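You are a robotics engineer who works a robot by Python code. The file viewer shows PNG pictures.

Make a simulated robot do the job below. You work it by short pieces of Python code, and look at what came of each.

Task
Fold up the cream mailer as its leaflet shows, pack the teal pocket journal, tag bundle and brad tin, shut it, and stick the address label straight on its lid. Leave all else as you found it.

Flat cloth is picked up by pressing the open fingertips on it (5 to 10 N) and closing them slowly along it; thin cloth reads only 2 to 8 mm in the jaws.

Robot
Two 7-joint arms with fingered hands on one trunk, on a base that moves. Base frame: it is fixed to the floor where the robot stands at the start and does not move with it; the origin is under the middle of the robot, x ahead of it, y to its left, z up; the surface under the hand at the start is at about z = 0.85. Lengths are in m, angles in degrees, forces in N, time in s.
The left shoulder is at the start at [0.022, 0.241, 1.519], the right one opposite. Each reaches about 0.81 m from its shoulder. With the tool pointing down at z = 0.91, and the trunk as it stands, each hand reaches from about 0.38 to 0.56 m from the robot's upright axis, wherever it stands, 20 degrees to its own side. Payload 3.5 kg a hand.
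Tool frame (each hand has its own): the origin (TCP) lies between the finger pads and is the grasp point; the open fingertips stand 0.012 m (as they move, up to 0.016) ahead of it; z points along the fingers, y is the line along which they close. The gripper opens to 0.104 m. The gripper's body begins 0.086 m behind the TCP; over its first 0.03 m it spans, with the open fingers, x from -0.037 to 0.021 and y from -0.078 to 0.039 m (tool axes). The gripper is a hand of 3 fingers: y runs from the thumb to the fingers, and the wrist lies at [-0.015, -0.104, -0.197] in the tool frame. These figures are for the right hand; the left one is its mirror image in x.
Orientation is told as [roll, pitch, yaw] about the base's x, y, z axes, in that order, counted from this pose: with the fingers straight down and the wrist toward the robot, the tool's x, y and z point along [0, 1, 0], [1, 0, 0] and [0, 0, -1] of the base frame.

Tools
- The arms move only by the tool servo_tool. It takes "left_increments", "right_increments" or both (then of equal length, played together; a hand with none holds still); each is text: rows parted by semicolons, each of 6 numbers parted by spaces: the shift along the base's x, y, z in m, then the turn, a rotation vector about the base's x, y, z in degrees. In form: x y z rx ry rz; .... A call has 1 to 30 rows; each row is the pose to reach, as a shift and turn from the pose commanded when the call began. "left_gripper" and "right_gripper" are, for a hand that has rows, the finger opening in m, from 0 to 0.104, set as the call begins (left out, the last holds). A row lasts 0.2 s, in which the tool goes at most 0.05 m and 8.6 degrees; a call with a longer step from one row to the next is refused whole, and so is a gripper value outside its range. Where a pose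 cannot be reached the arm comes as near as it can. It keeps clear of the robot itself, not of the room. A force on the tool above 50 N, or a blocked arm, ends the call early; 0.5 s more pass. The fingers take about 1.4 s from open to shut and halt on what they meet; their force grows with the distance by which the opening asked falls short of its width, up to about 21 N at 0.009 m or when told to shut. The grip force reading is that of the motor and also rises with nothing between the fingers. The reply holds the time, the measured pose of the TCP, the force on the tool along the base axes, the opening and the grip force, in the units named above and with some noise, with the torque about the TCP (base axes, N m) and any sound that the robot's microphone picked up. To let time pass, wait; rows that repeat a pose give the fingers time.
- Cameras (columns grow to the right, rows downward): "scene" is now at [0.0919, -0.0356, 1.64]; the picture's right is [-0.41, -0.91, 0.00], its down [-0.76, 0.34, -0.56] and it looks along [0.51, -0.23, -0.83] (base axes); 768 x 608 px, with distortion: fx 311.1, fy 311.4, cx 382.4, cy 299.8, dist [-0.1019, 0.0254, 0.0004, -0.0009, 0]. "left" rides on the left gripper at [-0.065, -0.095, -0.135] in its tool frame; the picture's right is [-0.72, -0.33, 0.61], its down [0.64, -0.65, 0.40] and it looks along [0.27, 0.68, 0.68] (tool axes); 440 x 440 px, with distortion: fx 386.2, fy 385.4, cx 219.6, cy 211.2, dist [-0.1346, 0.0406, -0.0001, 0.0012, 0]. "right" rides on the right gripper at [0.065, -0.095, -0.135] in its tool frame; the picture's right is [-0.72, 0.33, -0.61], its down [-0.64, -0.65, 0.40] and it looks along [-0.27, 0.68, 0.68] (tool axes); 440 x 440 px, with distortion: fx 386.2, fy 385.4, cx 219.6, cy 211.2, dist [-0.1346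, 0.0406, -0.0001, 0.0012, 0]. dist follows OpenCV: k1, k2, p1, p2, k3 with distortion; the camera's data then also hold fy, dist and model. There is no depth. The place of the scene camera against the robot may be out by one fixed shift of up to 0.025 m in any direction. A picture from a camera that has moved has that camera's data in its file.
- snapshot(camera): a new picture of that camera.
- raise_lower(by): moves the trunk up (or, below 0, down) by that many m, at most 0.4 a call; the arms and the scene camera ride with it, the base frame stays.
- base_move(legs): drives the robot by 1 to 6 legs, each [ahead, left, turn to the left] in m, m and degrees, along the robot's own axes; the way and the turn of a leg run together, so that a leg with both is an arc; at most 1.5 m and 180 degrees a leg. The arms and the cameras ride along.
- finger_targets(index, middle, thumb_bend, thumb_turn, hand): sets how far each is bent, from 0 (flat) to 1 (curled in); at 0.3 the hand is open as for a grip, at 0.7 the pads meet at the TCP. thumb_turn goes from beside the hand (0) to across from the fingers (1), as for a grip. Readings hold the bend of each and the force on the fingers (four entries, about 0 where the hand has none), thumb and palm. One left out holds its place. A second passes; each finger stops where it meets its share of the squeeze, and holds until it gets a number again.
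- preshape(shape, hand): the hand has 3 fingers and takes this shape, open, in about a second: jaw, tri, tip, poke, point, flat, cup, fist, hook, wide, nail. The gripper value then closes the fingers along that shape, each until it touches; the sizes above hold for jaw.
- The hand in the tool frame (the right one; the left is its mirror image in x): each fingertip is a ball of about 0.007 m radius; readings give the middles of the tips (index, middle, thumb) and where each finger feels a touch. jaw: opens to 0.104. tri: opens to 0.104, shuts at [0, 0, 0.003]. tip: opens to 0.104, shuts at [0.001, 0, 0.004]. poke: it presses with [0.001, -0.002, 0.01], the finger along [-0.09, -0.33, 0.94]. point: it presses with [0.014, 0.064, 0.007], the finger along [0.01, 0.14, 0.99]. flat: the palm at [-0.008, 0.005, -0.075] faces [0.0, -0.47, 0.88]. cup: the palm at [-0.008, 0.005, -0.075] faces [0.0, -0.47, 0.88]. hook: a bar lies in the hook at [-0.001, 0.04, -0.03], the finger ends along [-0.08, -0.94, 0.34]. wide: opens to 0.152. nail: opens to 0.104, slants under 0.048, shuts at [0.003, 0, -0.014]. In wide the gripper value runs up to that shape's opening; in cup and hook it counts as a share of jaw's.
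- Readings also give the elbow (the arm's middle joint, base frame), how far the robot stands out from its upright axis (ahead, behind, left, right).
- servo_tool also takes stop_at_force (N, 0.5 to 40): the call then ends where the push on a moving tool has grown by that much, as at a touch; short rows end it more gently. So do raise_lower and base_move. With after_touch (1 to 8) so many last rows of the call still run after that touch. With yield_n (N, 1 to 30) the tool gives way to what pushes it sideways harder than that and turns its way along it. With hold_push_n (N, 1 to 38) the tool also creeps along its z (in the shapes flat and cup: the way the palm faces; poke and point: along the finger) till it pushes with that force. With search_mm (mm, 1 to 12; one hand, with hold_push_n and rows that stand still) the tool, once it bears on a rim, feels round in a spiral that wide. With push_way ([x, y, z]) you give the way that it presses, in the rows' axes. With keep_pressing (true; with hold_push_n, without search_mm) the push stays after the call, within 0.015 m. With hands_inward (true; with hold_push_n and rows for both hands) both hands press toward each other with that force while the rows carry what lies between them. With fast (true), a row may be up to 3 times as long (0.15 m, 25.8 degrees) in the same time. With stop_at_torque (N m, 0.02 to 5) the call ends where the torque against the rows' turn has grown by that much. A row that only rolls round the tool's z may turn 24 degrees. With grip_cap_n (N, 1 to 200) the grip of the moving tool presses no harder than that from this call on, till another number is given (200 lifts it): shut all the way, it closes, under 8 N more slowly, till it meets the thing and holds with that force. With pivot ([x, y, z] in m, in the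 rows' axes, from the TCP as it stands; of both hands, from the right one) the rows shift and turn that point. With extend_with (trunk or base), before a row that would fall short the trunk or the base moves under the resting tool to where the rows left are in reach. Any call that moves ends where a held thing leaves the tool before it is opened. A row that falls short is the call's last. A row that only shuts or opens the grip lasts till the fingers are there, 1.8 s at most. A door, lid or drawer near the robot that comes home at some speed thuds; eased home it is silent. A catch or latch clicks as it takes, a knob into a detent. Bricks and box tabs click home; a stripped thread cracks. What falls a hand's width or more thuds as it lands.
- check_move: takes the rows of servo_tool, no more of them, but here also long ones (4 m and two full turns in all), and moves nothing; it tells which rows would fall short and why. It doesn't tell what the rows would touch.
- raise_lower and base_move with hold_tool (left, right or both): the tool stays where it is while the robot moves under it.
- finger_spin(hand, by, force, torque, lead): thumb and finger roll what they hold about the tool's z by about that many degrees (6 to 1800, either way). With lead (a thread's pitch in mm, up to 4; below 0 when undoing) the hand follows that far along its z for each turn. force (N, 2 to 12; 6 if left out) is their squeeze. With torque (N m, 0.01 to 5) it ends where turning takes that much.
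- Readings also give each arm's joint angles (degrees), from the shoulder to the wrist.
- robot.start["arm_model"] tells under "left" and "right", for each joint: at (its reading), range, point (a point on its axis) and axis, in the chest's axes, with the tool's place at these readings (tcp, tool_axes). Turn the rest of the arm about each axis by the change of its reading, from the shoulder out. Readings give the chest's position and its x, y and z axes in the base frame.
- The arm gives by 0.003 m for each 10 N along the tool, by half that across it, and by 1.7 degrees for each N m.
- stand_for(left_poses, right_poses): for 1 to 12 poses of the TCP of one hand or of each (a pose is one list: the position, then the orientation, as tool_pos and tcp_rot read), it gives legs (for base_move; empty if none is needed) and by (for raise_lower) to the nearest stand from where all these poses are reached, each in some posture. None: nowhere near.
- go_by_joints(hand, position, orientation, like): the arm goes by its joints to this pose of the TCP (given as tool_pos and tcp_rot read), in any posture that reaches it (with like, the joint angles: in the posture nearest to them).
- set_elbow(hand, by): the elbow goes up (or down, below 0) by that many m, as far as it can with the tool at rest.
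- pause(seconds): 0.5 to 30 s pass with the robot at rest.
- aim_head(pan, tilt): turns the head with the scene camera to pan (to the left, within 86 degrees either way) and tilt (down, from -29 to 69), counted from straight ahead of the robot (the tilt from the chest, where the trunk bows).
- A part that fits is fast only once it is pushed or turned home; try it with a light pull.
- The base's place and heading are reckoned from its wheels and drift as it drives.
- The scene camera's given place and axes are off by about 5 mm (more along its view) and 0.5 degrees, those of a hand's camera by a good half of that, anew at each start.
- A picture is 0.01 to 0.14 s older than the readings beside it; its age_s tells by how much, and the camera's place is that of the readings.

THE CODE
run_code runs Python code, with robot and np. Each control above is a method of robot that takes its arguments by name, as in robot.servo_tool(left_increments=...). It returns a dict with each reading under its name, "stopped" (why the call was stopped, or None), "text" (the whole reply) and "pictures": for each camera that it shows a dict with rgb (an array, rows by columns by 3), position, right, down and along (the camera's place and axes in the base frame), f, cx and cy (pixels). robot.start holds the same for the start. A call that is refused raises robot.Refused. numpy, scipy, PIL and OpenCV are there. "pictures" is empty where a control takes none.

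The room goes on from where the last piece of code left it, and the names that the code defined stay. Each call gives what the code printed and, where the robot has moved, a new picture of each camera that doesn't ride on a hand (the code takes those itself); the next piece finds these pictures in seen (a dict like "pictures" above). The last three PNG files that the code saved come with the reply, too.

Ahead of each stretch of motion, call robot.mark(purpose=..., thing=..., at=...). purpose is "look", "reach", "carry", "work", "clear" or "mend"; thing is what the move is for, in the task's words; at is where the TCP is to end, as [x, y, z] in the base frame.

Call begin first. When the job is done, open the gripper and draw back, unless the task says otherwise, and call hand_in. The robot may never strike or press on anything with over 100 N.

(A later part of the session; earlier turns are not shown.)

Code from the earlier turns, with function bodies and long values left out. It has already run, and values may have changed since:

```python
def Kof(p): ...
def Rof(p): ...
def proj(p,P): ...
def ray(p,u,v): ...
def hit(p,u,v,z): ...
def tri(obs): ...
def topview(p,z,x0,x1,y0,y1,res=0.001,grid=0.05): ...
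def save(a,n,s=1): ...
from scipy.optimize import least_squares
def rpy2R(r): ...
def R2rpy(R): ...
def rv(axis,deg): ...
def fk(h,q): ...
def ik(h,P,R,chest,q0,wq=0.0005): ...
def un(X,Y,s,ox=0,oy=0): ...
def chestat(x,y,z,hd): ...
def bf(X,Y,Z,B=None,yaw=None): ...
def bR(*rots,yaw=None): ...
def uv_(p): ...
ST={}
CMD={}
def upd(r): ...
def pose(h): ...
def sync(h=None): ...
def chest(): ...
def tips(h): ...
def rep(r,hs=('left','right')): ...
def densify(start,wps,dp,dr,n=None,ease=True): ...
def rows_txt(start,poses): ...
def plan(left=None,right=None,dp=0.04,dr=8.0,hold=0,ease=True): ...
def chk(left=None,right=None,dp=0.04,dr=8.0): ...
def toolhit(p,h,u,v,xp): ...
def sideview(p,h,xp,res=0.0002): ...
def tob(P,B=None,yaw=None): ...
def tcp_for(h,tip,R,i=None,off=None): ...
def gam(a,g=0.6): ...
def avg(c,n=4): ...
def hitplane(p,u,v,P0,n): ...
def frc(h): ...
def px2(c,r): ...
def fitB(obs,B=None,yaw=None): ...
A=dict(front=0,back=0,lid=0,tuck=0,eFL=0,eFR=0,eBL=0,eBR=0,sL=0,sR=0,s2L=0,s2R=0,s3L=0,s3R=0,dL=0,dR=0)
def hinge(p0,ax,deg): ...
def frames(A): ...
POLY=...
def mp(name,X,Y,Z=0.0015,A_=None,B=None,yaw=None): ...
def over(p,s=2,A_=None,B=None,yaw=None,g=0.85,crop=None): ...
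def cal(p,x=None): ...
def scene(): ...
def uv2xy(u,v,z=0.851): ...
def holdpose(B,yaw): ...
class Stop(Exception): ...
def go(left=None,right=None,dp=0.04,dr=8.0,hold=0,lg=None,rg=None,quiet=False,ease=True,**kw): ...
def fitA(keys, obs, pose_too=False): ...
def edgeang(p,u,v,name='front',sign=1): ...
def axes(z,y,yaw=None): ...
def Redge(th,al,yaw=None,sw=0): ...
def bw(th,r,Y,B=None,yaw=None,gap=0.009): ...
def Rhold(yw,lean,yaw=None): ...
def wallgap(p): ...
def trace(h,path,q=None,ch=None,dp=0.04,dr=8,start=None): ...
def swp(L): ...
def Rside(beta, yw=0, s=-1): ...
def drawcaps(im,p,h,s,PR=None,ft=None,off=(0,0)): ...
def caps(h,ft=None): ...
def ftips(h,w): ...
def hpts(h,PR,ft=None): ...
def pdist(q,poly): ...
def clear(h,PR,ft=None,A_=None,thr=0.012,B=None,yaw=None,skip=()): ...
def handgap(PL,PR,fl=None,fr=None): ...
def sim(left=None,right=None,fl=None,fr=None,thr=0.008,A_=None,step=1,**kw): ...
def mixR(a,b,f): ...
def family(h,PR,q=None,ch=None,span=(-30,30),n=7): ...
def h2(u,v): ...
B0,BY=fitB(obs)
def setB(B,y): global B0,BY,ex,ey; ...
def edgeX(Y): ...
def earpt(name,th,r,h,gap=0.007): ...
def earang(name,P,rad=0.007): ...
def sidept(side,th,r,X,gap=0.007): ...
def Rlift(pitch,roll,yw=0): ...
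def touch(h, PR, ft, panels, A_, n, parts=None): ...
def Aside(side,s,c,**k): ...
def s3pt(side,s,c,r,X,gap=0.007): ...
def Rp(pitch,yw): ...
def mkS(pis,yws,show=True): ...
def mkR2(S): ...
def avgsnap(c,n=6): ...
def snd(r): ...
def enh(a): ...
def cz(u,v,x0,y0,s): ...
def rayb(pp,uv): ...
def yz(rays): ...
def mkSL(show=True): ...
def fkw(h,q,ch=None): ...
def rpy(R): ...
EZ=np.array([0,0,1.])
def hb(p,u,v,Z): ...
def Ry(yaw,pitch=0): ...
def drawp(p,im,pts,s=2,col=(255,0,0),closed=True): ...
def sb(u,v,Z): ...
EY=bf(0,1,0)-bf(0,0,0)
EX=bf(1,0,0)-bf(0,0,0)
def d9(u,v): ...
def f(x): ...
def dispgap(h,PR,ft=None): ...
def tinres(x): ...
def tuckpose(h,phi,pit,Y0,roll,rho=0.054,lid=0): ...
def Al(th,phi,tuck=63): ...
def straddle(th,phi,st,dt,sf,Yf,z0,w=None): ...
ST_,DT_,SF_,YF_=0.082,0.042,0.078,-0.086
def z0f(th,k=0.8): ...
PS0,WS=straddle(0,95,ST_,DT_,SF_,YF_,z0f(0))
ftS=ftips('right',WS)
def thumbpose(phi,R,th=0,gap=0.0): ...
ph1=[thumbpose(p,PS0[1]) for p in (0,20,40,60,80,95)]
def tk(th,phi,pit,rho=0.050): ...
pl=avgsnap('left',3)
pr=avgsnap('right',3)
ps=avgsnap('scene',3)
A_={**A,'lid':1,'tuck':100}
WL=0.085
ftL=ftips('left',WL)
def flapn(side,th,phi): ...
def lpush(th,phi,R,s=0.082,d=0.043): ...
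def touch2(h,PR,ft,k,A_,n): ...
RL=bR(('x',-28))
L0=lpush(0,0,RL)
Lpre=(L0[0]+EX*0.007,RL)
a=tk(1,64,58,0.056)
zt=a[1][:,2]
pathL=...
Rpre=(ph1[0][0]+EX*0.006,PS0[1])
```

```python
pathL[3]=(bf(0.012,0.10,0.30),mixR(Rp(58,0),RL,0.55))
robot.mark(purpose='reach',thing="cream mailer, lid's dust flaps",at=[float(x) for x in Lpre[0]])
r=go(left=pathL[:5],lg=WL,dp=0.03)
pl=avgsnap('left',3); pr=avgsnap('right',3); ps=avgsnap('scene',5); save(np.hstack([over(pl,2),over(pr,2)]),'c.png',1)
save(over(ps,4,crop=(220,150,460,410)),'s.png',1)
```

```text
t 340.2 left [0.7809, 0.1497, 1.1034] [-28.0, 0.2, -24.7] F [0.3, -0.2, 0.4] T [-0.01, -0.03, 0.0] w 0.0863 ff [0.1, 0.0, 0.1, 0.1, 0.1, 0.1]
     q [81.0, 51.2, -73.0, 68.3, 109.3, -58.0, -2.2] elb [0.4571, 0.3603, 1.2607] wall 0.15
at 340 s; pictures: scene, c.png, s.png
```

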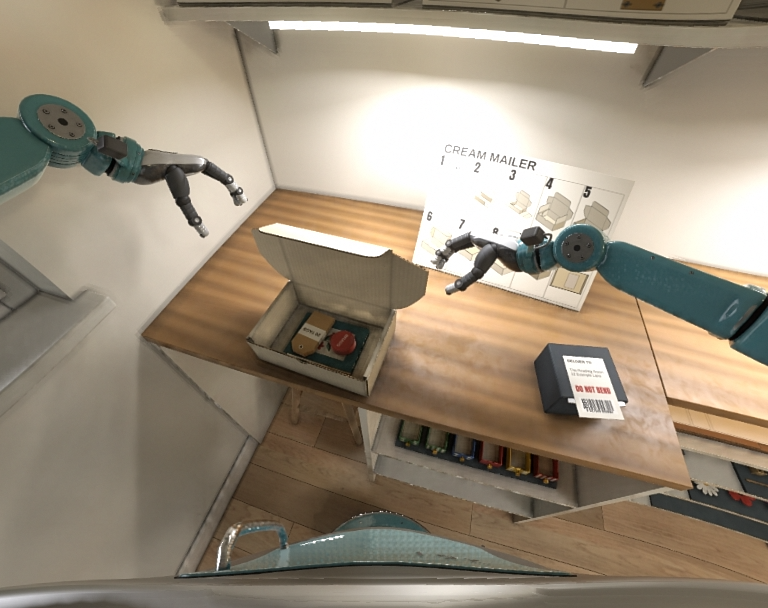

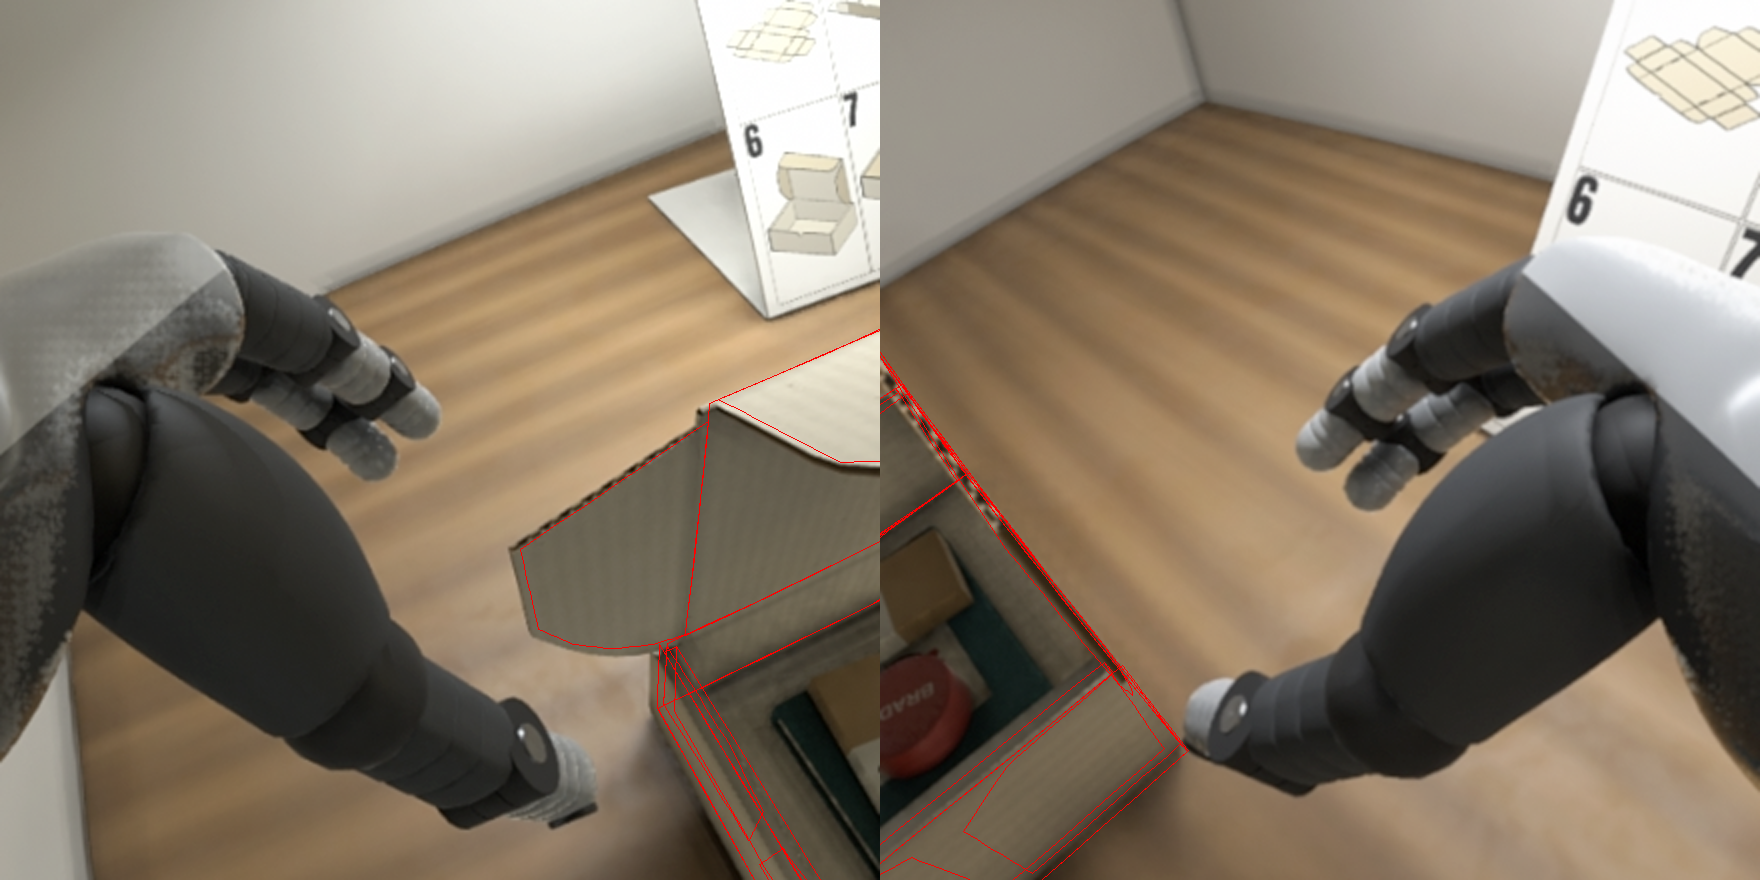

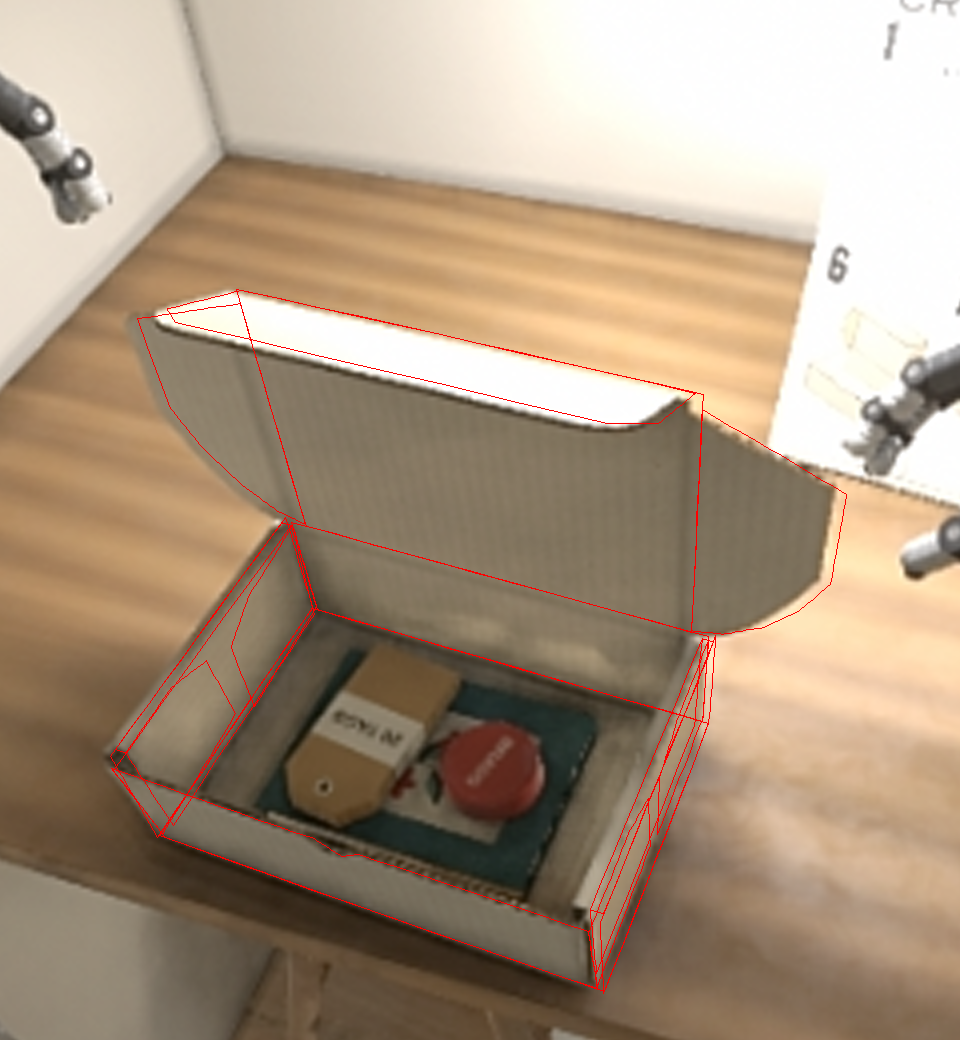

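```python
setB(bf(0,0.003,0),BY); A['tuck']=64
def Al(th,phi,tuck=64): return {**A,'lid':th,'dL':phi,'dR':phi,'tuck':tuck}
PS0,WS=straddle(1,95,ST_,DT_,SF_,YF_,z0f(0)); ftS=ftips('right',WS)
L0=lpush(1,0,RL); Lpre=(L0[0]+EX*0.007,RL); R0s=thumbpose(0,PS0[1],1); Rpre=(R0s[0]+EX*0.006,PS0[1])
r=go(left=[(Lpre[0]+EY*0.025+EZ*0.047,RL),Lpre],right=[Rpre],rg=WS,dp=0.025); print(ST['right_fingertips'],ST['left_fingertips'])
if max(ST['left_finger forces']+ST['right_finger forces'])<0.8:
    PH=(0,15,30,45,60,75,88,97)
    L1=[lpush(1,p,RL) for p in PH]; R1=[thumbpose(p,PS0[1],1) for p in PH]
    robot.mark(purpose='work',thing="cream mailer, lid's dust flaps",at=[float(x) for x in R1[-1][0]])
    r=go(left=L1[:5],right=R1[:5],dp=0.011)
    A_=Al(1,60); pl=avgsnap('left',3); pr=avgsnap('right',3); ps=avgsnap('scene',4); save(np.hstack([over(pl,2,A_),over(pr,2,A_)]),'c.png',1)
    save(over(ps,4,A_,crop=(220,170,460,410)),'s.png',1)
```

```text
t 341.9 left [0.77, 0.1202, 1.0087] [-28.0, 0.2, -24.7] F [0.4, 0.2, 0.2] T [-0.02, -0.02, -0.07] w 0.0863 ff [0.1, 0.0, 0.0, 0.1, 0.0, 0.1]
     q [72.4, 48.9, -77.0, 70.2, 108.7, -45.8, -4.0] elb [0.4572, 0.3536, 1.2197] wall 0.16
t 341.9 right [0.7133, -0.1824, 1.009] [49.8, 3.1, 4.1] F [0.4, 0.0, -0.5] T [-0.02, 0.02, -0.01] w 0.0429 ff [0.0, 0.0, 0.0, 0.0, 0.0, 0.1]
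     q [63.9, 39.0, -75.3, 85.1, 88.1, -28.6, 41.0] elb [0.3963, -0.5032, 1.1728] 
[[0.0062, 0.0286, 0.0038], [-0.011, 0.0286, 0.0045], [-0.0004, -0.0294, 0.0036]] [[-0.0067, 0.0499, 0.0042], [0.0111, 0.049, 0.0041], [0.0003, -0.051, 0.0031]]
   left_touch [[-0.009, 0.0355, -0.0451], None, None]
   right_touch [None, None, [0.0036, -0.0362, 0.0044]]
t 343.8 left [0.7183, 0.1289, 1.0086] [-28.0, 0.2, -24.7] F [0.5, 0.3, 0.1] T [0.03, 0.03, 0.05] w 0.0856 ff [0.5, 0.1, 0.0, 0.0, 0.1, 0.0]
     q [69.4, 58.7, -78.0, 86.5, 104.2, -40.9, 3.7] elb [0.4214, 0.3913, 1.2281] wall 0.14
t 343.8 right [0.6766, -0.1502, 1.0091] [49.8, 3.1, 4.1] F [0.6, -0.9, 0.7] T [0.01, -0.01, 0.01] w 0.0433 ff [0.0, 0.0, 0.0, 0.0, 0.7, 0.0]
     q [62.6, 40.4, -78.2, 95.7, 69.3, -26.8, 61.7] elb [0.3894, -0.5087, 1.172]
at 344 s; pictures: scene, c.png, s.png
```

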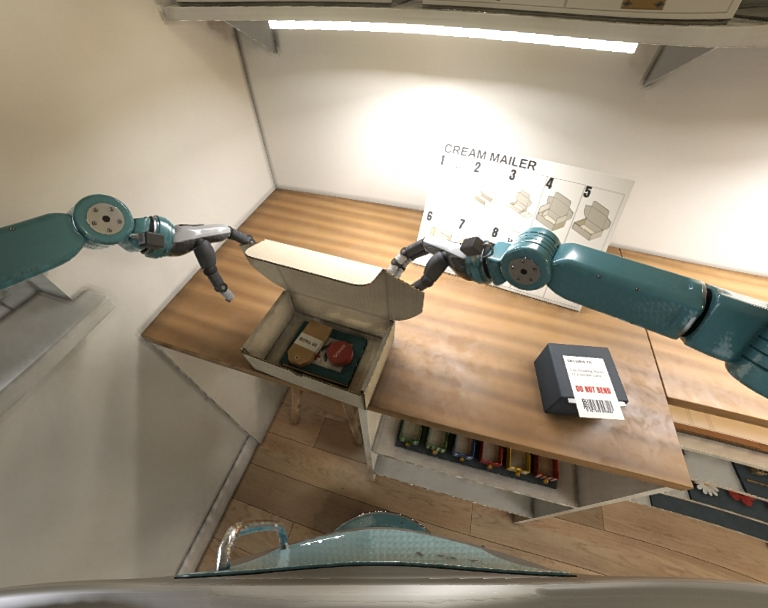

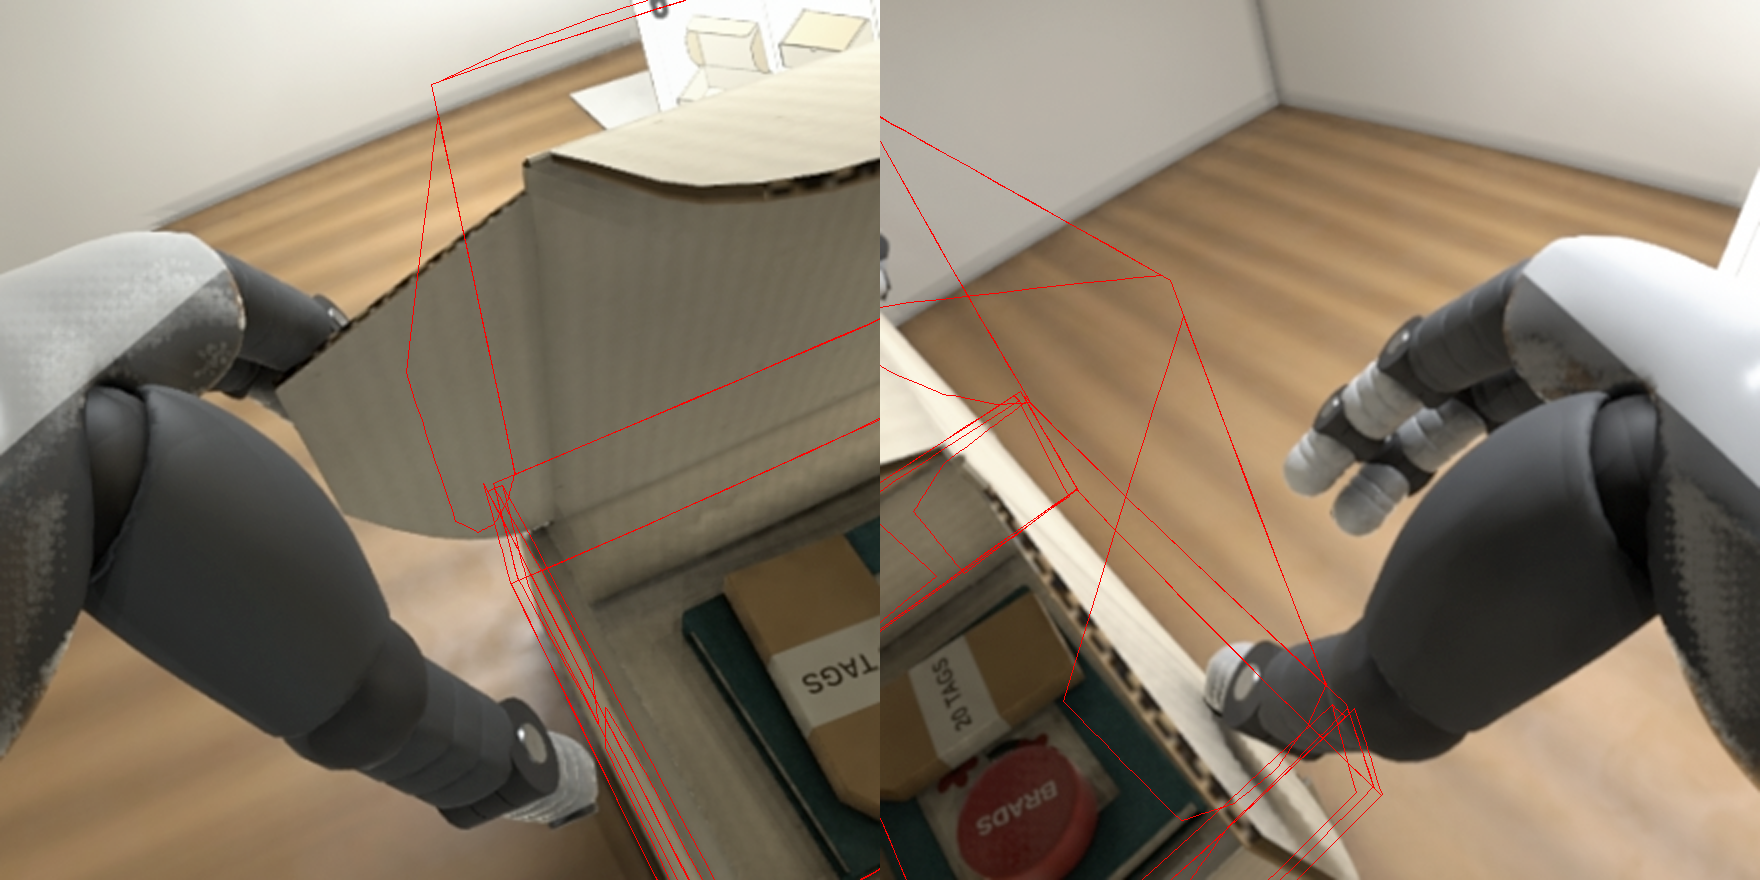

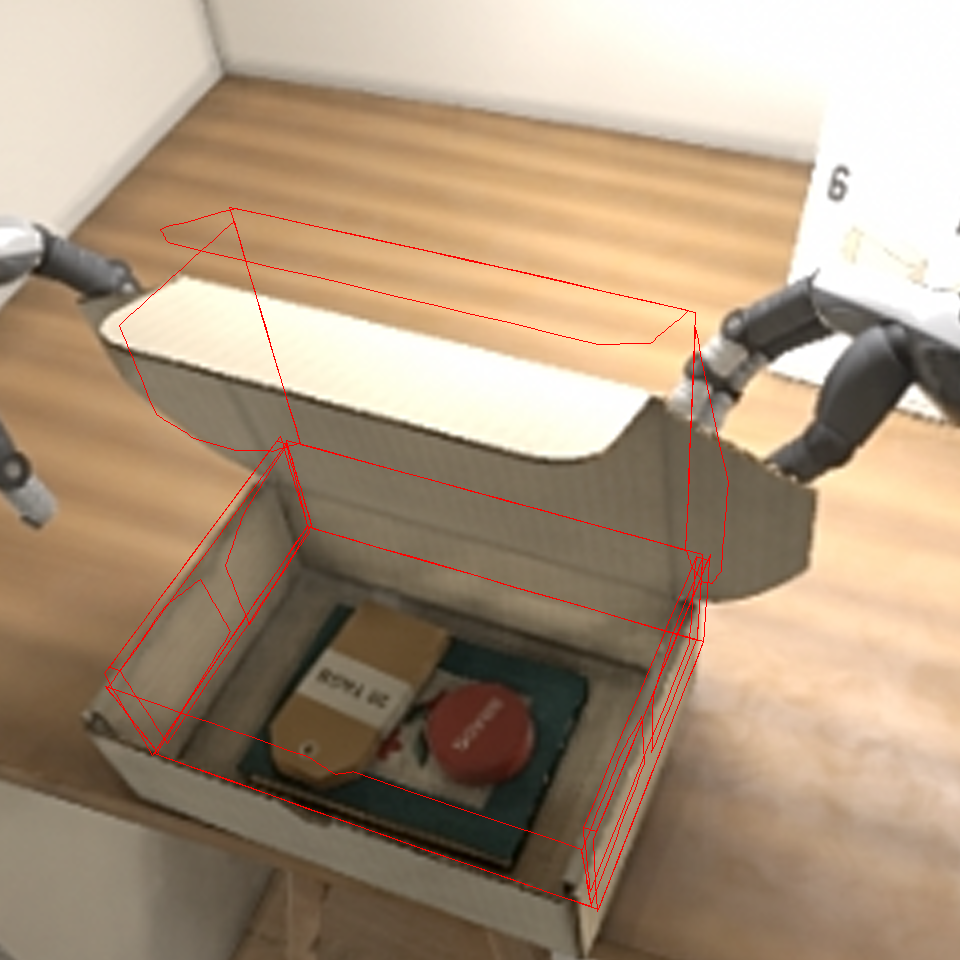

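```python
def fitall(obs,keys,A0=None,fixB=False,pr_=True):
    A0=dict(A if A0 is None else A0)
    def un(x):
        A_={**A0,**dict(zip(keys,x[3:]))}; return (B0,BY,A_) if fixB else (np.array([x[0],x[1],B0[2]]),x[2],A_)
    def f(x):
        B,yw,A_=un(x); return np.concatenate([(proj(p,mp(n,X,Y,Z,A_,B,yw))[0]-np.array(uv))*(1 if p['rgb'].shape[1]>500 else 0.6) for p,(n,X,Y,Z),uv in obs]+[1e-3*(x-x0)])
    x0=np.array([B0[0],B0[1],BY]+[A0[k] for k in keys],float)
    s=least_squares(f,x0,x_scale=[.001,.001,.5]+[1]*len(keys))
    if pr_: print('fit',s.x.round(4),'shift',tob(un(s.x)[0]).round(4),'res',np.round(s.fun[:-len(x0)],1))
    return un(s.x)
c4=lambda u,v: cz(u,v,220,170,4)
obs=[(ps,('sL',-0.082,0.1965,0),c4(84,714)),(ps,('sR',-0.082,-0.1965,0),c4(585,893)),(ps,('sR',0.081,-0.1965,0),c4(703,605)),(ps,('base',-0.0805,0.1215,0),c4(136,800)),(ps,('front',-0.144,0,0.0015),c4(317,820)),
 (ps,('lid',0.309,-0.109,0.0015),c4(665,400)),(ps,('dR',0.277,-0.1735,0.0015),c4(816,490)),(ps,('tuck',0.309,0.106,0),c4(184,277)),
 (pl,('lid',0.154,0.109,0.0025),h2(553,524)),(pl,('base',0.079,0.114,0.0025),h2(596,605)),(pl,('lid',0.309,0.109,0.0015),h2(527,160)),(pl,('dL',0.277,0.1735,0.0015),h2(277,383)),
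 (pr,('lid',0.309,-0.109,0.0015),h2(958,456)),(pr,('dR',0.277,-0.1735,0.0015),h2(1243,848))]
Bn,yn,An=fitall(obs,['lid','dL','dR'])
setB(Bn,yn); A.update(An); EY=bf(0,1,0)-bf(0,0,0); EX=bf(1,0,0)-bf(0,0,0)
print([uv_(bf(-0.082,y,0)).round(3) for y in (-0.122,0.122)])
save(np.hstack([over(pl,2),over(pr,2)]),'c.png',1)
print([tob(t).round(3) for t in tips('left')],[tob(t).round(3) for t in tips('right')])
```

```text
fit [ 6.3530e-01 -7.0000e-04 -2.4878e+01  8.7093e+00  1.5487e+00  6.0073e+00] shift [-0.0251 -0.0052  0.    ] res [ -1.2   1.1   0.    1.4   1.1  -2.2  -0.1  -0.6   0.1   1.4   1.6  -1.8
   2.    1.6   1.3  -1.5   1.1  -1.8 -10.4   3.9   1.4  -0.   -0.2   0.1
  -2.   -1.8   1.5   1.5]
[array([0.503, 0.113]), array([0.518, 0.356])]
[array([0.071, 0.145, 0.157]), array([0.071, 0.161, 0.15 ]), array([-0.03 ,  0.151,  0.155])] [array([ 0.122, -0.098,  0.159]), array([ 0.127, -0.108,  0.145]), array([ 0.073, -0.13 ,  0.157])]
at 344 s; pictures: c.png
```

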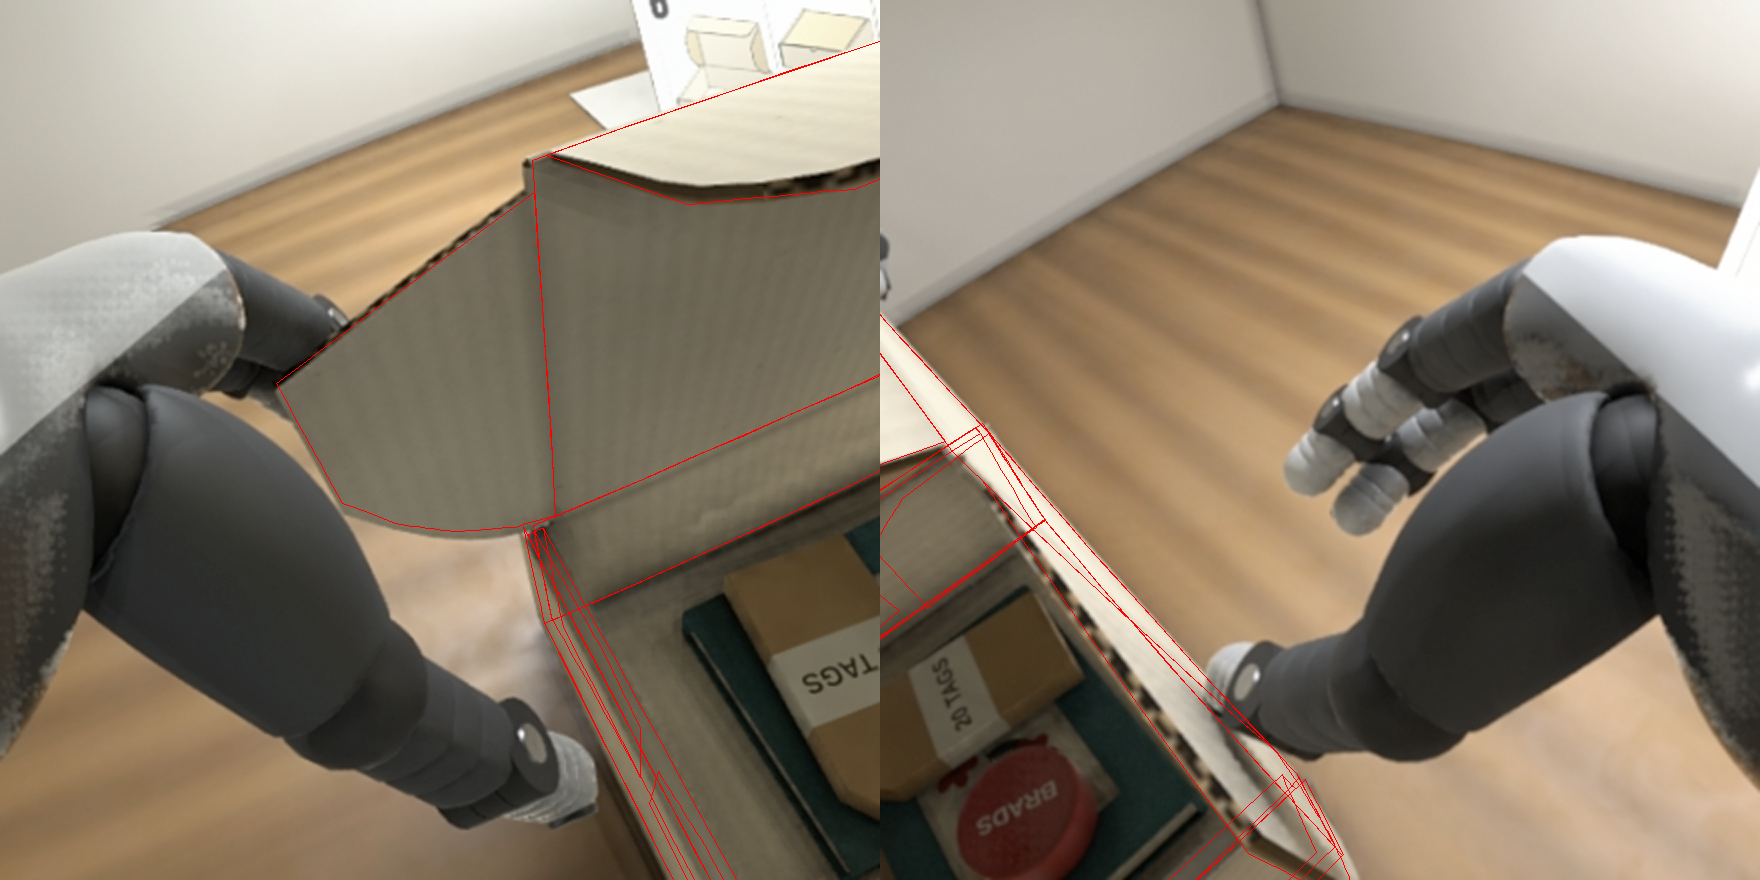

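```python
SP,DP=0.094,0.046
def Rd(h,psi,roll=38,pit=0):
    s=1 if h=='left' else -1
    return bR(('x',-s*roll),('y',-pit),('z',s*psi))
def dpinch(h,th,phi,psi,dX=0,roll=38):
    s=1 if h=='left' else -1; R=Rd(h,psi,roll); off=np.array([0,-0.001,0.004])
    return (mp('dL' if s>0 else 'dR',0.154+SP,s*(0.109+DP),0.00125,Al(th,phi))-R@off+EX*dX,R)
P2=[(2,0,0),(2,15,12),(2,30,23),(2,50,36),(2,70,48)]
for h in ('left','right'):
    W=[dpinch(h,*a,dX=0.0) for a in P2]
    for w,a in zip(W,P2): print(h,a,clear(h,w,ftips(h,0.003),Al(a[0],a[1]),0.012))
    trace(h,W)
print([handgap(dpinch('left',*a),dpinch('right',*a)) for a in P2])
```

```text
left (2, 0, 0) {'dL': ('t2', -1)}
left (2, 15, 12) {'dL': ('t2', -1)}
left (2, 30, 23) {'dL': ('t2', -1)}
left (2, 50, 36) {'dL': ('t2', -1)}
left (2, 70, 48) {'dL': ('t1', -2)}
0 [ 69.  46. -70.  62. 118. -51. -10.] err 0.000 0 elb [0.47 0.34 1.21] wr [0.73 0.27 1.17] wall 0.166 0.131
1 [ 69.  55. -76.  80. 108. -36.  12.] err 0.000 0 elb [0.44 0.38 1.22] wr [0.69 0.27 1.17] wall 0.142 0.154
2 [ 69.  60. -80.  93.  82. -28.  46.] err 0.000 0 elb [0.42 0.4  1.23] wr [0.65 0.25 1.17] wall 0.131 0.184
3 [ 59.  62. -71. 106.  46. -36.  86.] err 0.000 0 elb [0.4  0.41 1.21] wr [0.6  0.22 1.17] wall 0.130 0.228
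4 [ 53.  60. -66. 115.  27. -51. 109.] err 0.000 0 elb [0.4  0.4  1.19] wr [0.57 0.18 1.17] wall 0.136 0.267
right (2, 0, 0) {'dR': ('t2', -1)}
right (2, 15, 12) {'dR': ('t2', -1)}
right (2, 30, 23) {'dR': ('t2', -1)}
right (2, 50, 36) {'dR': ('t2', -1)}
right (2, 70, 48) {'dR': ('t1', -2)}
0 [ 48.  39. -65. 123.  16. -71. 108.] err 0.000 0 elb [ 0.36 -0.5   1.13] wr [ 0.49 -0.25  1.17] 
1 [ 46.  32. -66. 125.   6. -87. 118.] err 0.000 0 elb [ 0.37 -0.47  1.1 ] wr [ 0.47 -0.21  1.17] 
2 [  44.   24.  -68.  124.   -2. -101.  124.] err 0.000 0 elb [ 0.38 -0.43  1.09] wr [ 0.45 -0.17  1.17] 
3 [  41.   12.  -67.  119.  -13. -114.  127.] err 0.000 0 elb [ 0.38 -0.37  1.06] wr [ 0.45 -0.12  1.17] 
4 [  26.   -5.  -55.  110.  -39. -114.  115.] err 0.000 0 elb [ 0.32 -0.27  1.03] wr [ 0.45 -0.07  1.17] 
[('f0', 'f0', 286), ('t2', 't2', 277), ('cam', 'cam', 249), ('cam', 'cam', 180), ('cam', 'cam', 109)]
at 344 s; pictures: none, as the robot has not moved
```

```python
for roll in (50,60,70):
    print(roll)
    W=[dpinch('right',*a,dX=0.025*i/4,roll=roll) for i,a in enumerate(P2)]
    print([clear('right',dpinch('right',*a,roll=roll),ftips('right',0.003),Al(a[0],a[1]),0.012) for a in P2])
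    trace('right',W)
```

```text
50
[{'dR': ('t2', -1)}, {'dR': ('t2', -1)}, {'dR': ('t2', -1)}, {'dR': ('t2', -1)}, {'dR': ('t2', -1)}]
0 [ 35.  40. -55. 123.  10. -57. 109.] err 0.000 0 elb [ 0.32 -0.5   1.1 ] wr [ 0.48 -0.28  1.14] 
1 [ 31.  33. -55. 126.  -4. -72. 117.] err 0.000 0 elb [ 0.31 -0.47  1.07] wr [ 0.45 -0.24  1.14] 
2 [ 29.  25. -57. 125. -15. -85. 122.] err 0.000 0 elb [ 0.32 -0.43  1.05] wr [ 0.44 -0.2   1.14] 
3 [ 28.  14. -60. 120. -27. -98. 126.] err 0.000 0 elb [ 0.33 -0.37  1.03] wr [ 0.44 -0.14  1.14] 
4 [  30.    4.  -62.  111.  -36. -107.  131.] err 0.000 0 elb [ 0.34 -0.32  1.03] wr [ 0.45 -0.09  1.14] 
60
[{'dR': ('t2', -1)}, {'dR': ('t2', -1)}, {'dR': ('t2', -1)}, {'dR': ('t2', -1)}, {'dR': ('t2', -1)}]
0 [ 22.  38. -45. 121.   7. -44. 107.] err 0.000 0 elb [ 0.28 -0.49  1.07] wr [ 0.47 -0.3   1.11] 
1 [ 15.  29. -43. 125. -10. -57. 113.] err 0.000 0 elb [ 0.26 -0.45  1.03] wr [ 0.44 -0.25  1.11] 
2 [ 12.  19. -44. 125. -26. -67. 117.] err 0.000 0 elb [ 0.25 -0.4   1.01] wr [ 0.43 -0.21  1.11] 
3 [ 10.   8. -48. 120. -43. -77. 122.] err 0.000 0 elb [ 0.24 -0.34  1.  ] wr [ 0.42 -0.15  1.11] 
4 [ 12.  -3. -50. 111. -56. -86. 128.] err 0.000 0 elb [ 0.25 -0.28  1.  ] wr [ 0.43 -0.09  1.11] 
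70
[{'dR': ('t2', -1)}, {'dR': ('t2', -1)}, {'dR': ('t2', -1)}, {'dR': ('t2', -1)}, {'dR': ('t2', -1)}]
0 [ 12.  32. -35. 117.   8. -31. 101.] err 0.000 0 elb [ 0.24 -0.47  1.04] wr [ 0.46 -0.31  1.07] 
1 [  2.  19. -29. 121. -10. -39. 104.] err 0.000 0 elb [ 0.2  -0.4   1.01] wr [ 0.44 -0.26  1.07] 
2 [ -4.   5. -29. 122. -29. -43. 106.] err 0.000 0 elb [ 0.17 -0.33  1.  ] wr [ 0.42 -0.22  1.07] 
3 [ -9. -10. -30. 117. -55. -45. 115.] err 0.000 0 elb [ 0.16 -0.25  1.  ] wr [ 0.41 -0.16  1.07] 
4 [ -9. -19. -34. 108. -77. -52. 131.] err 0.000 0 elb [ 0.16 -0.2   1.02] wr [ 0.42 -0.1   1.07]
at 344 s; pictures: none, as the robot has not moved
```

```python
ROLL={'left':40,'right':50}
A.update({'lid':4,'dL':0,'dR':3})
Lp=dpinch('left',3,0,0,roll=40); Rp_=dpinch('right',3,0,0,roll=50)
PR0=CMD['right']; zr=Rp_[1][:,2]
pathR=[(PR0[0]+EX*0.016-EY*0.012,PR0[1]),(PR0[0]+EX*0.018-EY*0.05+EZ*0.01,mixR(PR0[1],Rp_[1],0.15)),(Rp_[0]-zr*0.05+EX*0.012,mixR(PR0[1],Rp_[1],0.8)),(Rp_[0]-zr*0.032,Rp_[1]),Rp_]
pathL=[(Lp[0]-EX*0.02,mixR(RL,Lp[1],0.3)),(Lp[0]-EX*0.004,Lp[1]),Lp]
sim(left=pathL,right=pathR,fl=ftips('left',0.045),fr=ftips('right',0.043),dp=0.022,thr=0.01)
```

```text
0 L[0.023 0.151 0.158] {'dL': ('p0', -7)} R[ 0.104 -0.123  0.157] {'dR': ('t2', -6)}  
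1 L[0.029 0.152 0.16 ] {'dL': ('p0', -11)} R[ 0.116 -0.133  0.157] {'dR': ('t2', 7)}  
2 L[0.036 0.153 0.163] {'dL': ('f1', -9)} R[ 0.117 -0.153  0.163] {'dR': ('t2', 9)}  
3 L[0.044 0.155 0.166] {'dL': ('f0', -8)} R[ 0.116 -0.172  0.169] {'dR': ('t2', 10)}  
4 L[0.051 0.156 0.17 ] {'dL': ('f1', -3)} R[ 0.105 -0.182  0.183] {'dR': ('t2', 6)}  
5 L[0.058 0.158 0.172] {'dL': ('f1', 5)} R[ 0.094 -0.192  0.198] {}  
6 L[0.064 0.158 0.172] {} R[ 0.082 -0.189  0.197] {}  
7 L[0.07  0.158 0.172] {} R[ 0.077 -0.174  0.185] {}  
8 L[0.075 0.158 0.172] {} R[ 0.077 -0.162  0.175] {}  
9 L[0.077 0.158 0.172] {} R[ 0.077 -0.158  0.171] {}
at 344 s; pictures: none, as the robot has not moved
```

```python
pathR=[(PR0[0]+EX*0.02-EY*0.012,PR0[1]),(PR0[0]+EX*0.022-EY*0.062+EZ*0.012,mixR(PR0[1],Rp_[1],0.15)),(Rp_[0]-zr*0.06+EX*0.012,mixR(PR0[1],Rp_[1],0.8)),(Rp_[0]-zr*0.035,Rp_[1]),Rp_]
robot.mark(purpose='mend',thing="cream mailer, lid's dust flaps",at=[float(x) for x in Rp_[0]])
r=go(left=pathL,right=pathR,dp=0.025)
pl=avgsnap('left',3); pr=avgsnap('right',3); ps=avgsnap('scene',4); save(np.hstack([over(pl,2),over(pr,2)]),'c.png',1)
save(over(ps,4,crop=(220,170,460,410)),'s.png',1)
```

```text
t 346.2 left [0.773, 0.1119, 1.022] [-39.8, 0.0, -25.1] F [-0.2, -1.0, -0.3] T [-0.01, 0.02, -0.02] w 0.0855 ff [0.1, 0.0, 0.0, 0.0, 0.0, 0.0]
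     q [69.4, 44.9, -71.2, 59.2, 122.2, -52.5, -13.4] elb [0.4654, 0.3361, 1.2102] wall 0.17
t 346.2 right [0.64, -0.175, 1.0233] [49.8, 0.0, -24.7] F [-1.0, -0.7, -0.8] T [0.02, -0.02, 0.02] w 0.0437 ff [0.0, 0.0, 0.0, 0.1, 0.0, 0.1]
     q [41.8, 43.0, -63.6, 122.9, 8.8, -56.4, 116.6] elb [0.3328, -0.5158, 1.1195]
at 346 s; pictures: scene, c.png, s.png
```

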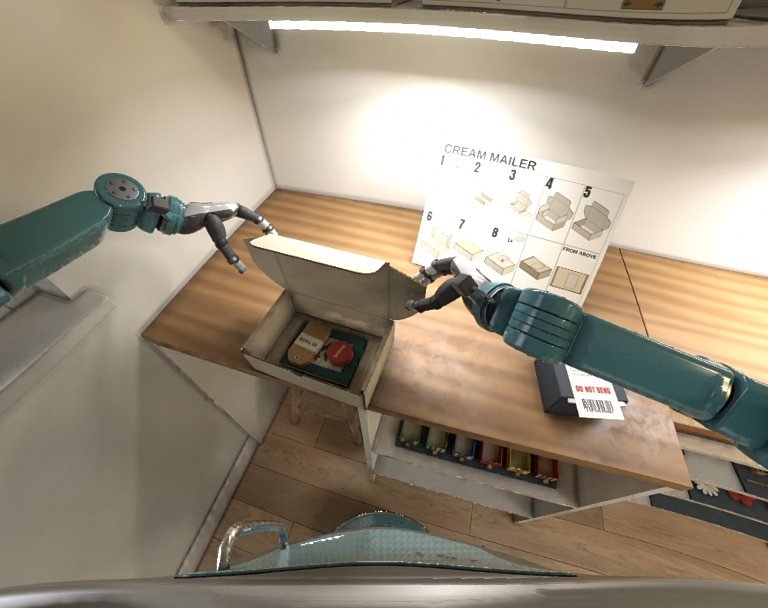

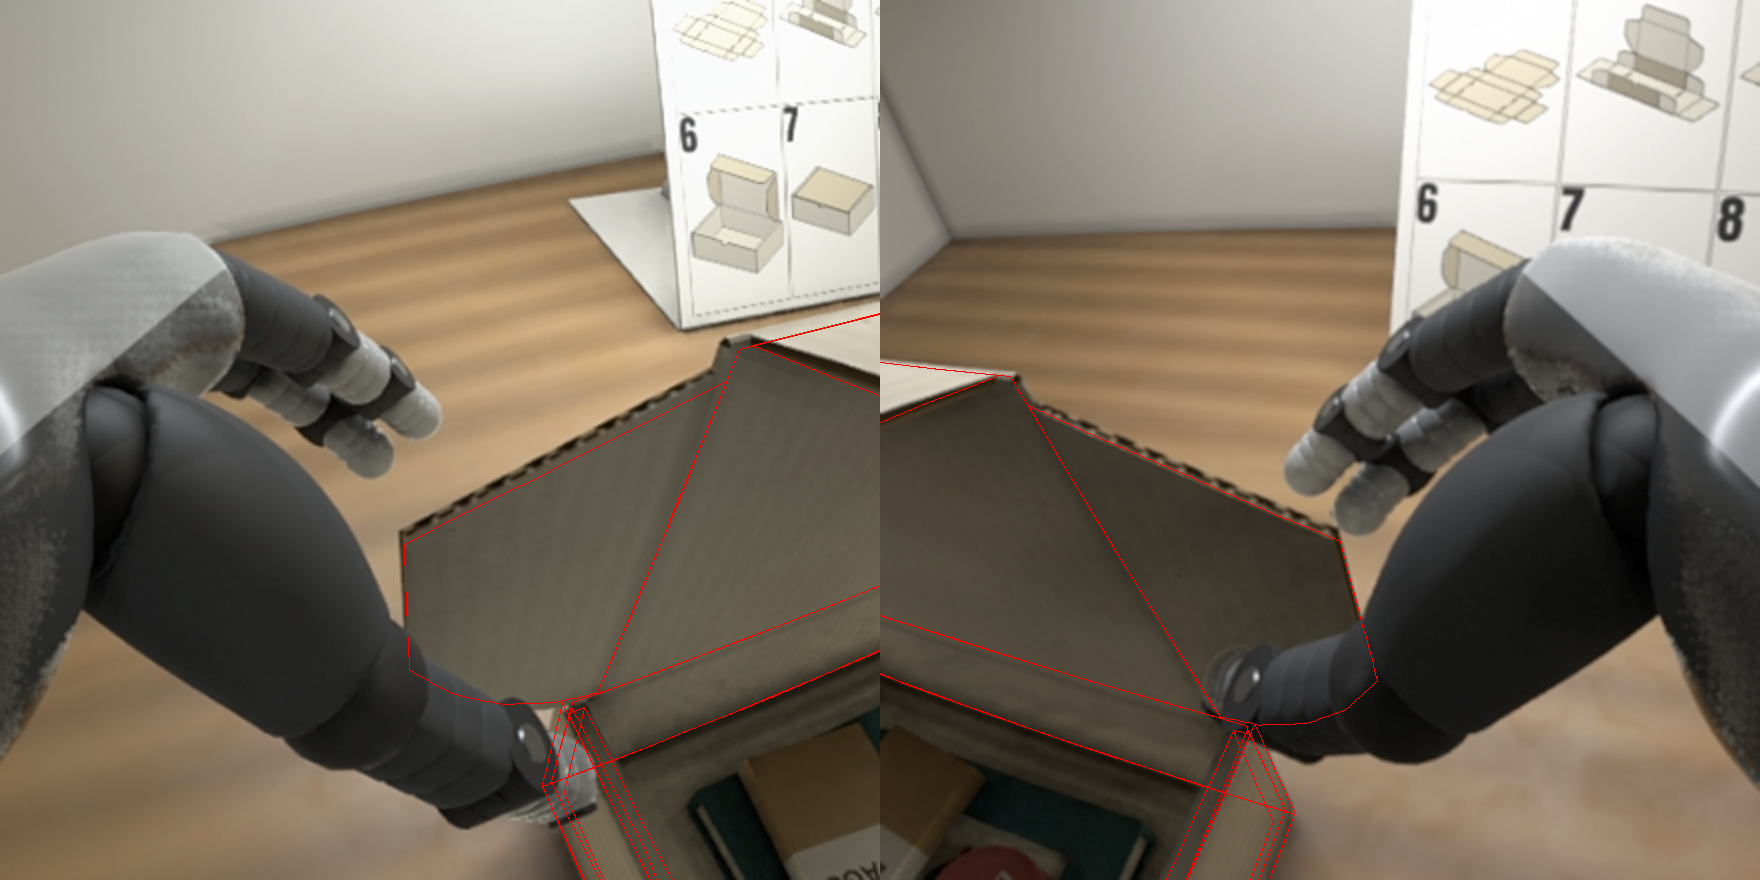

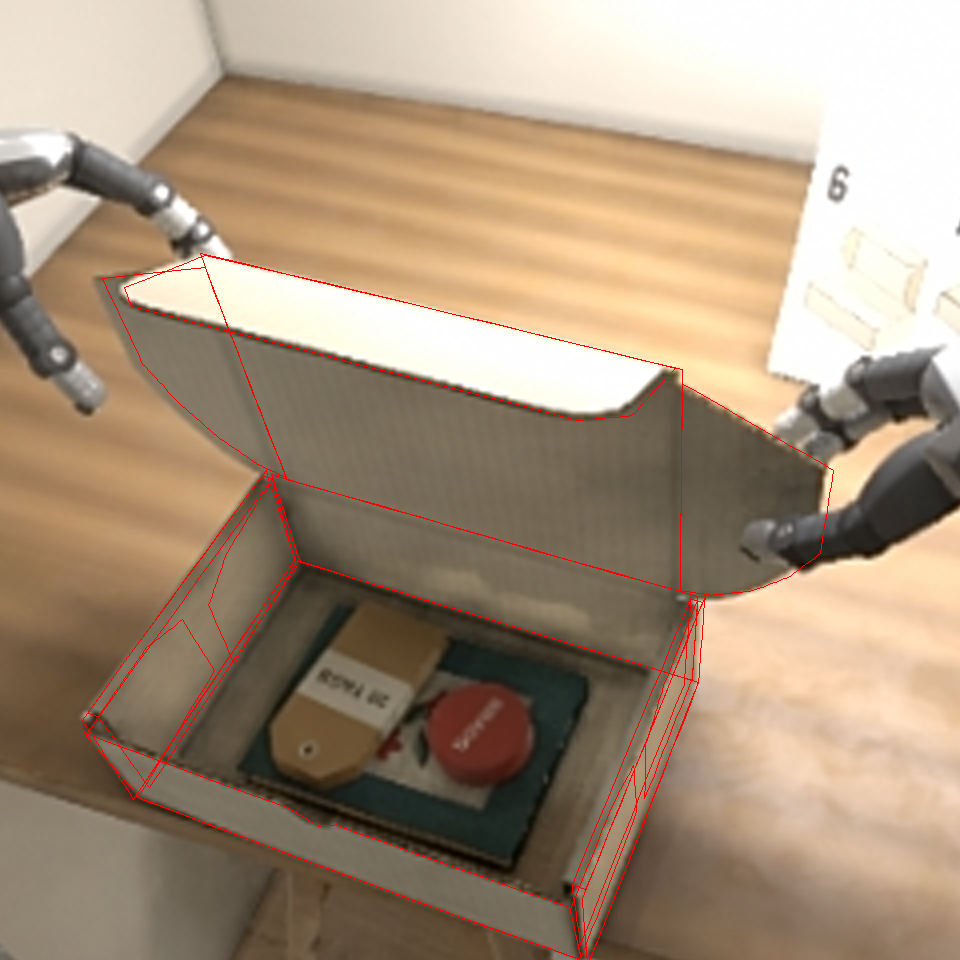

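```python
LOOSE=False
robot.mark(purpose='work',thing="cream mailer, lid's dust flaps",at=[float(x) for x in dpinch('right',2,75,48,0.026,50)[0]])
r=go(left=[CMD['left']],right=[CMD['right']],lg=0.0,rg=0.0,hold=6,grip_cap_n=10)
if min(ST['left_finger forces'][4],ST['right_finger forces'][4])>3:
    P2=[(3,14,12,0.004),(2,30,23,0.011),(2,50,35,0.019),(2,75,48,0.026)]
    WLp=[(lambda w:(w[0]-EY*0.002,w[1]))(dpinch('left',*a,roll=40)) for a in P2]; WRp=[(lambda w:(w[0]+EY*0.002,w[1]))(dpinch('right',*a,roll=50)) for a in P2]
    r=go(left=WLp,right=WRp,dp=0.01,dr=5)
pl=avgsnap('left',3); pr=avgsnap('right',3); ps=avgsnap('scene',4); Bx=bf(0.018,0,0); A_=Al(-2,72)
save(np.hstack([over(pl,2,A_,Bx),over(pr,2,A_,Bx)]),'c.png',1)
save(over(ps,4,A_,Bx,crop=(220,170,460,410)),'s.png',1)
```

```text
left_mean force [-0.31, -0.2, 0.0]
   left_touch [[-0.0042, -0.0026, 0.0032], [0.0114, -0.0018, 0.0044], [-0.0001, -0.0042, 0.0016]]
   right_mean force [0.22, 0.02, 0.06]
   right_touch [[0.0076, -0.0028, 0.0041], [-0.0101, -0.0018, 0.0045], [-0.0004, -0.0067, 0.0028]]
t 351.0 left [0.7727, 0.1117, 1.0221] [-39.7, 0.0, -25.0] F [-1.3, -0.6, -0.6] T [0.01, -0.05, 0.0] w 0.0015 ff [4.0, 3.8, 0.0, 0.0, 8.4, 0.0]
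     q [69.3, 45.0, -71.2, 59.6, 122.1, -52.3, -13.2] elb [0.4663, 0.3363, 1.2084] wall 0.17
t 351.0 right [0.6399, -0.175, 1.0235] [49.8, 0.0, -24.7] F [1.0, -0.2, 0.1] T [0.01, 0.0, -0.02] w 0.0002 ff [8.5, 2.3, 0.0, 0.0, 10.2, 0.1]
     q [41.8, 43.0, -63.6, 122.9, 8.9, -56.4, 116.6] elb [0.3328, -0.5158, 1.1195] 
!! left off by 0.0086
   left_touch [[-0.0073, 0.0051, 0.0061], [0.0078, -0.003, 0.0083], [-0.0007, -0.0088, -0.0049]]
   right_touch [[0.0081, 0.0, 0.0048], [-0.0104, -0.0029, 0.0034], [0.001, -0.0048, 0.0019]]
t 353.9 left [0.744, 0.0919, 1.0234] [-39.9, -0.1, 24.0] F [3.9, 7.6, 1.5] T [0.09, -0.05, 0.33] w 0.0002 ff [19.3, 1.0, 0.1, 0.0, 11.4, 0.1]
     q [63.8, 58.0, -77.7, 110.0, 26.9, -47.6, 114.5] elb [0.4176, 0.3886, 1.2081] wall 0.14
t 353.9 right [0.6343, -0.1358, 1.0241] [50.4, 0.2, -73.1] F [-5.6, -6.3, 4.4] T [0.05, -0.03, -0.09] w 0.0002 ff [14.3, 1.5, 0.0, 0.0, 10.8, 0.1]
     q [35.5, 5.1, -66.9, 109.7, -30.5, -111.2, 137.0] elb [0.3618, -0.331, 1.0432]
at 354 s; pictures: scene, c.png, s.png
```

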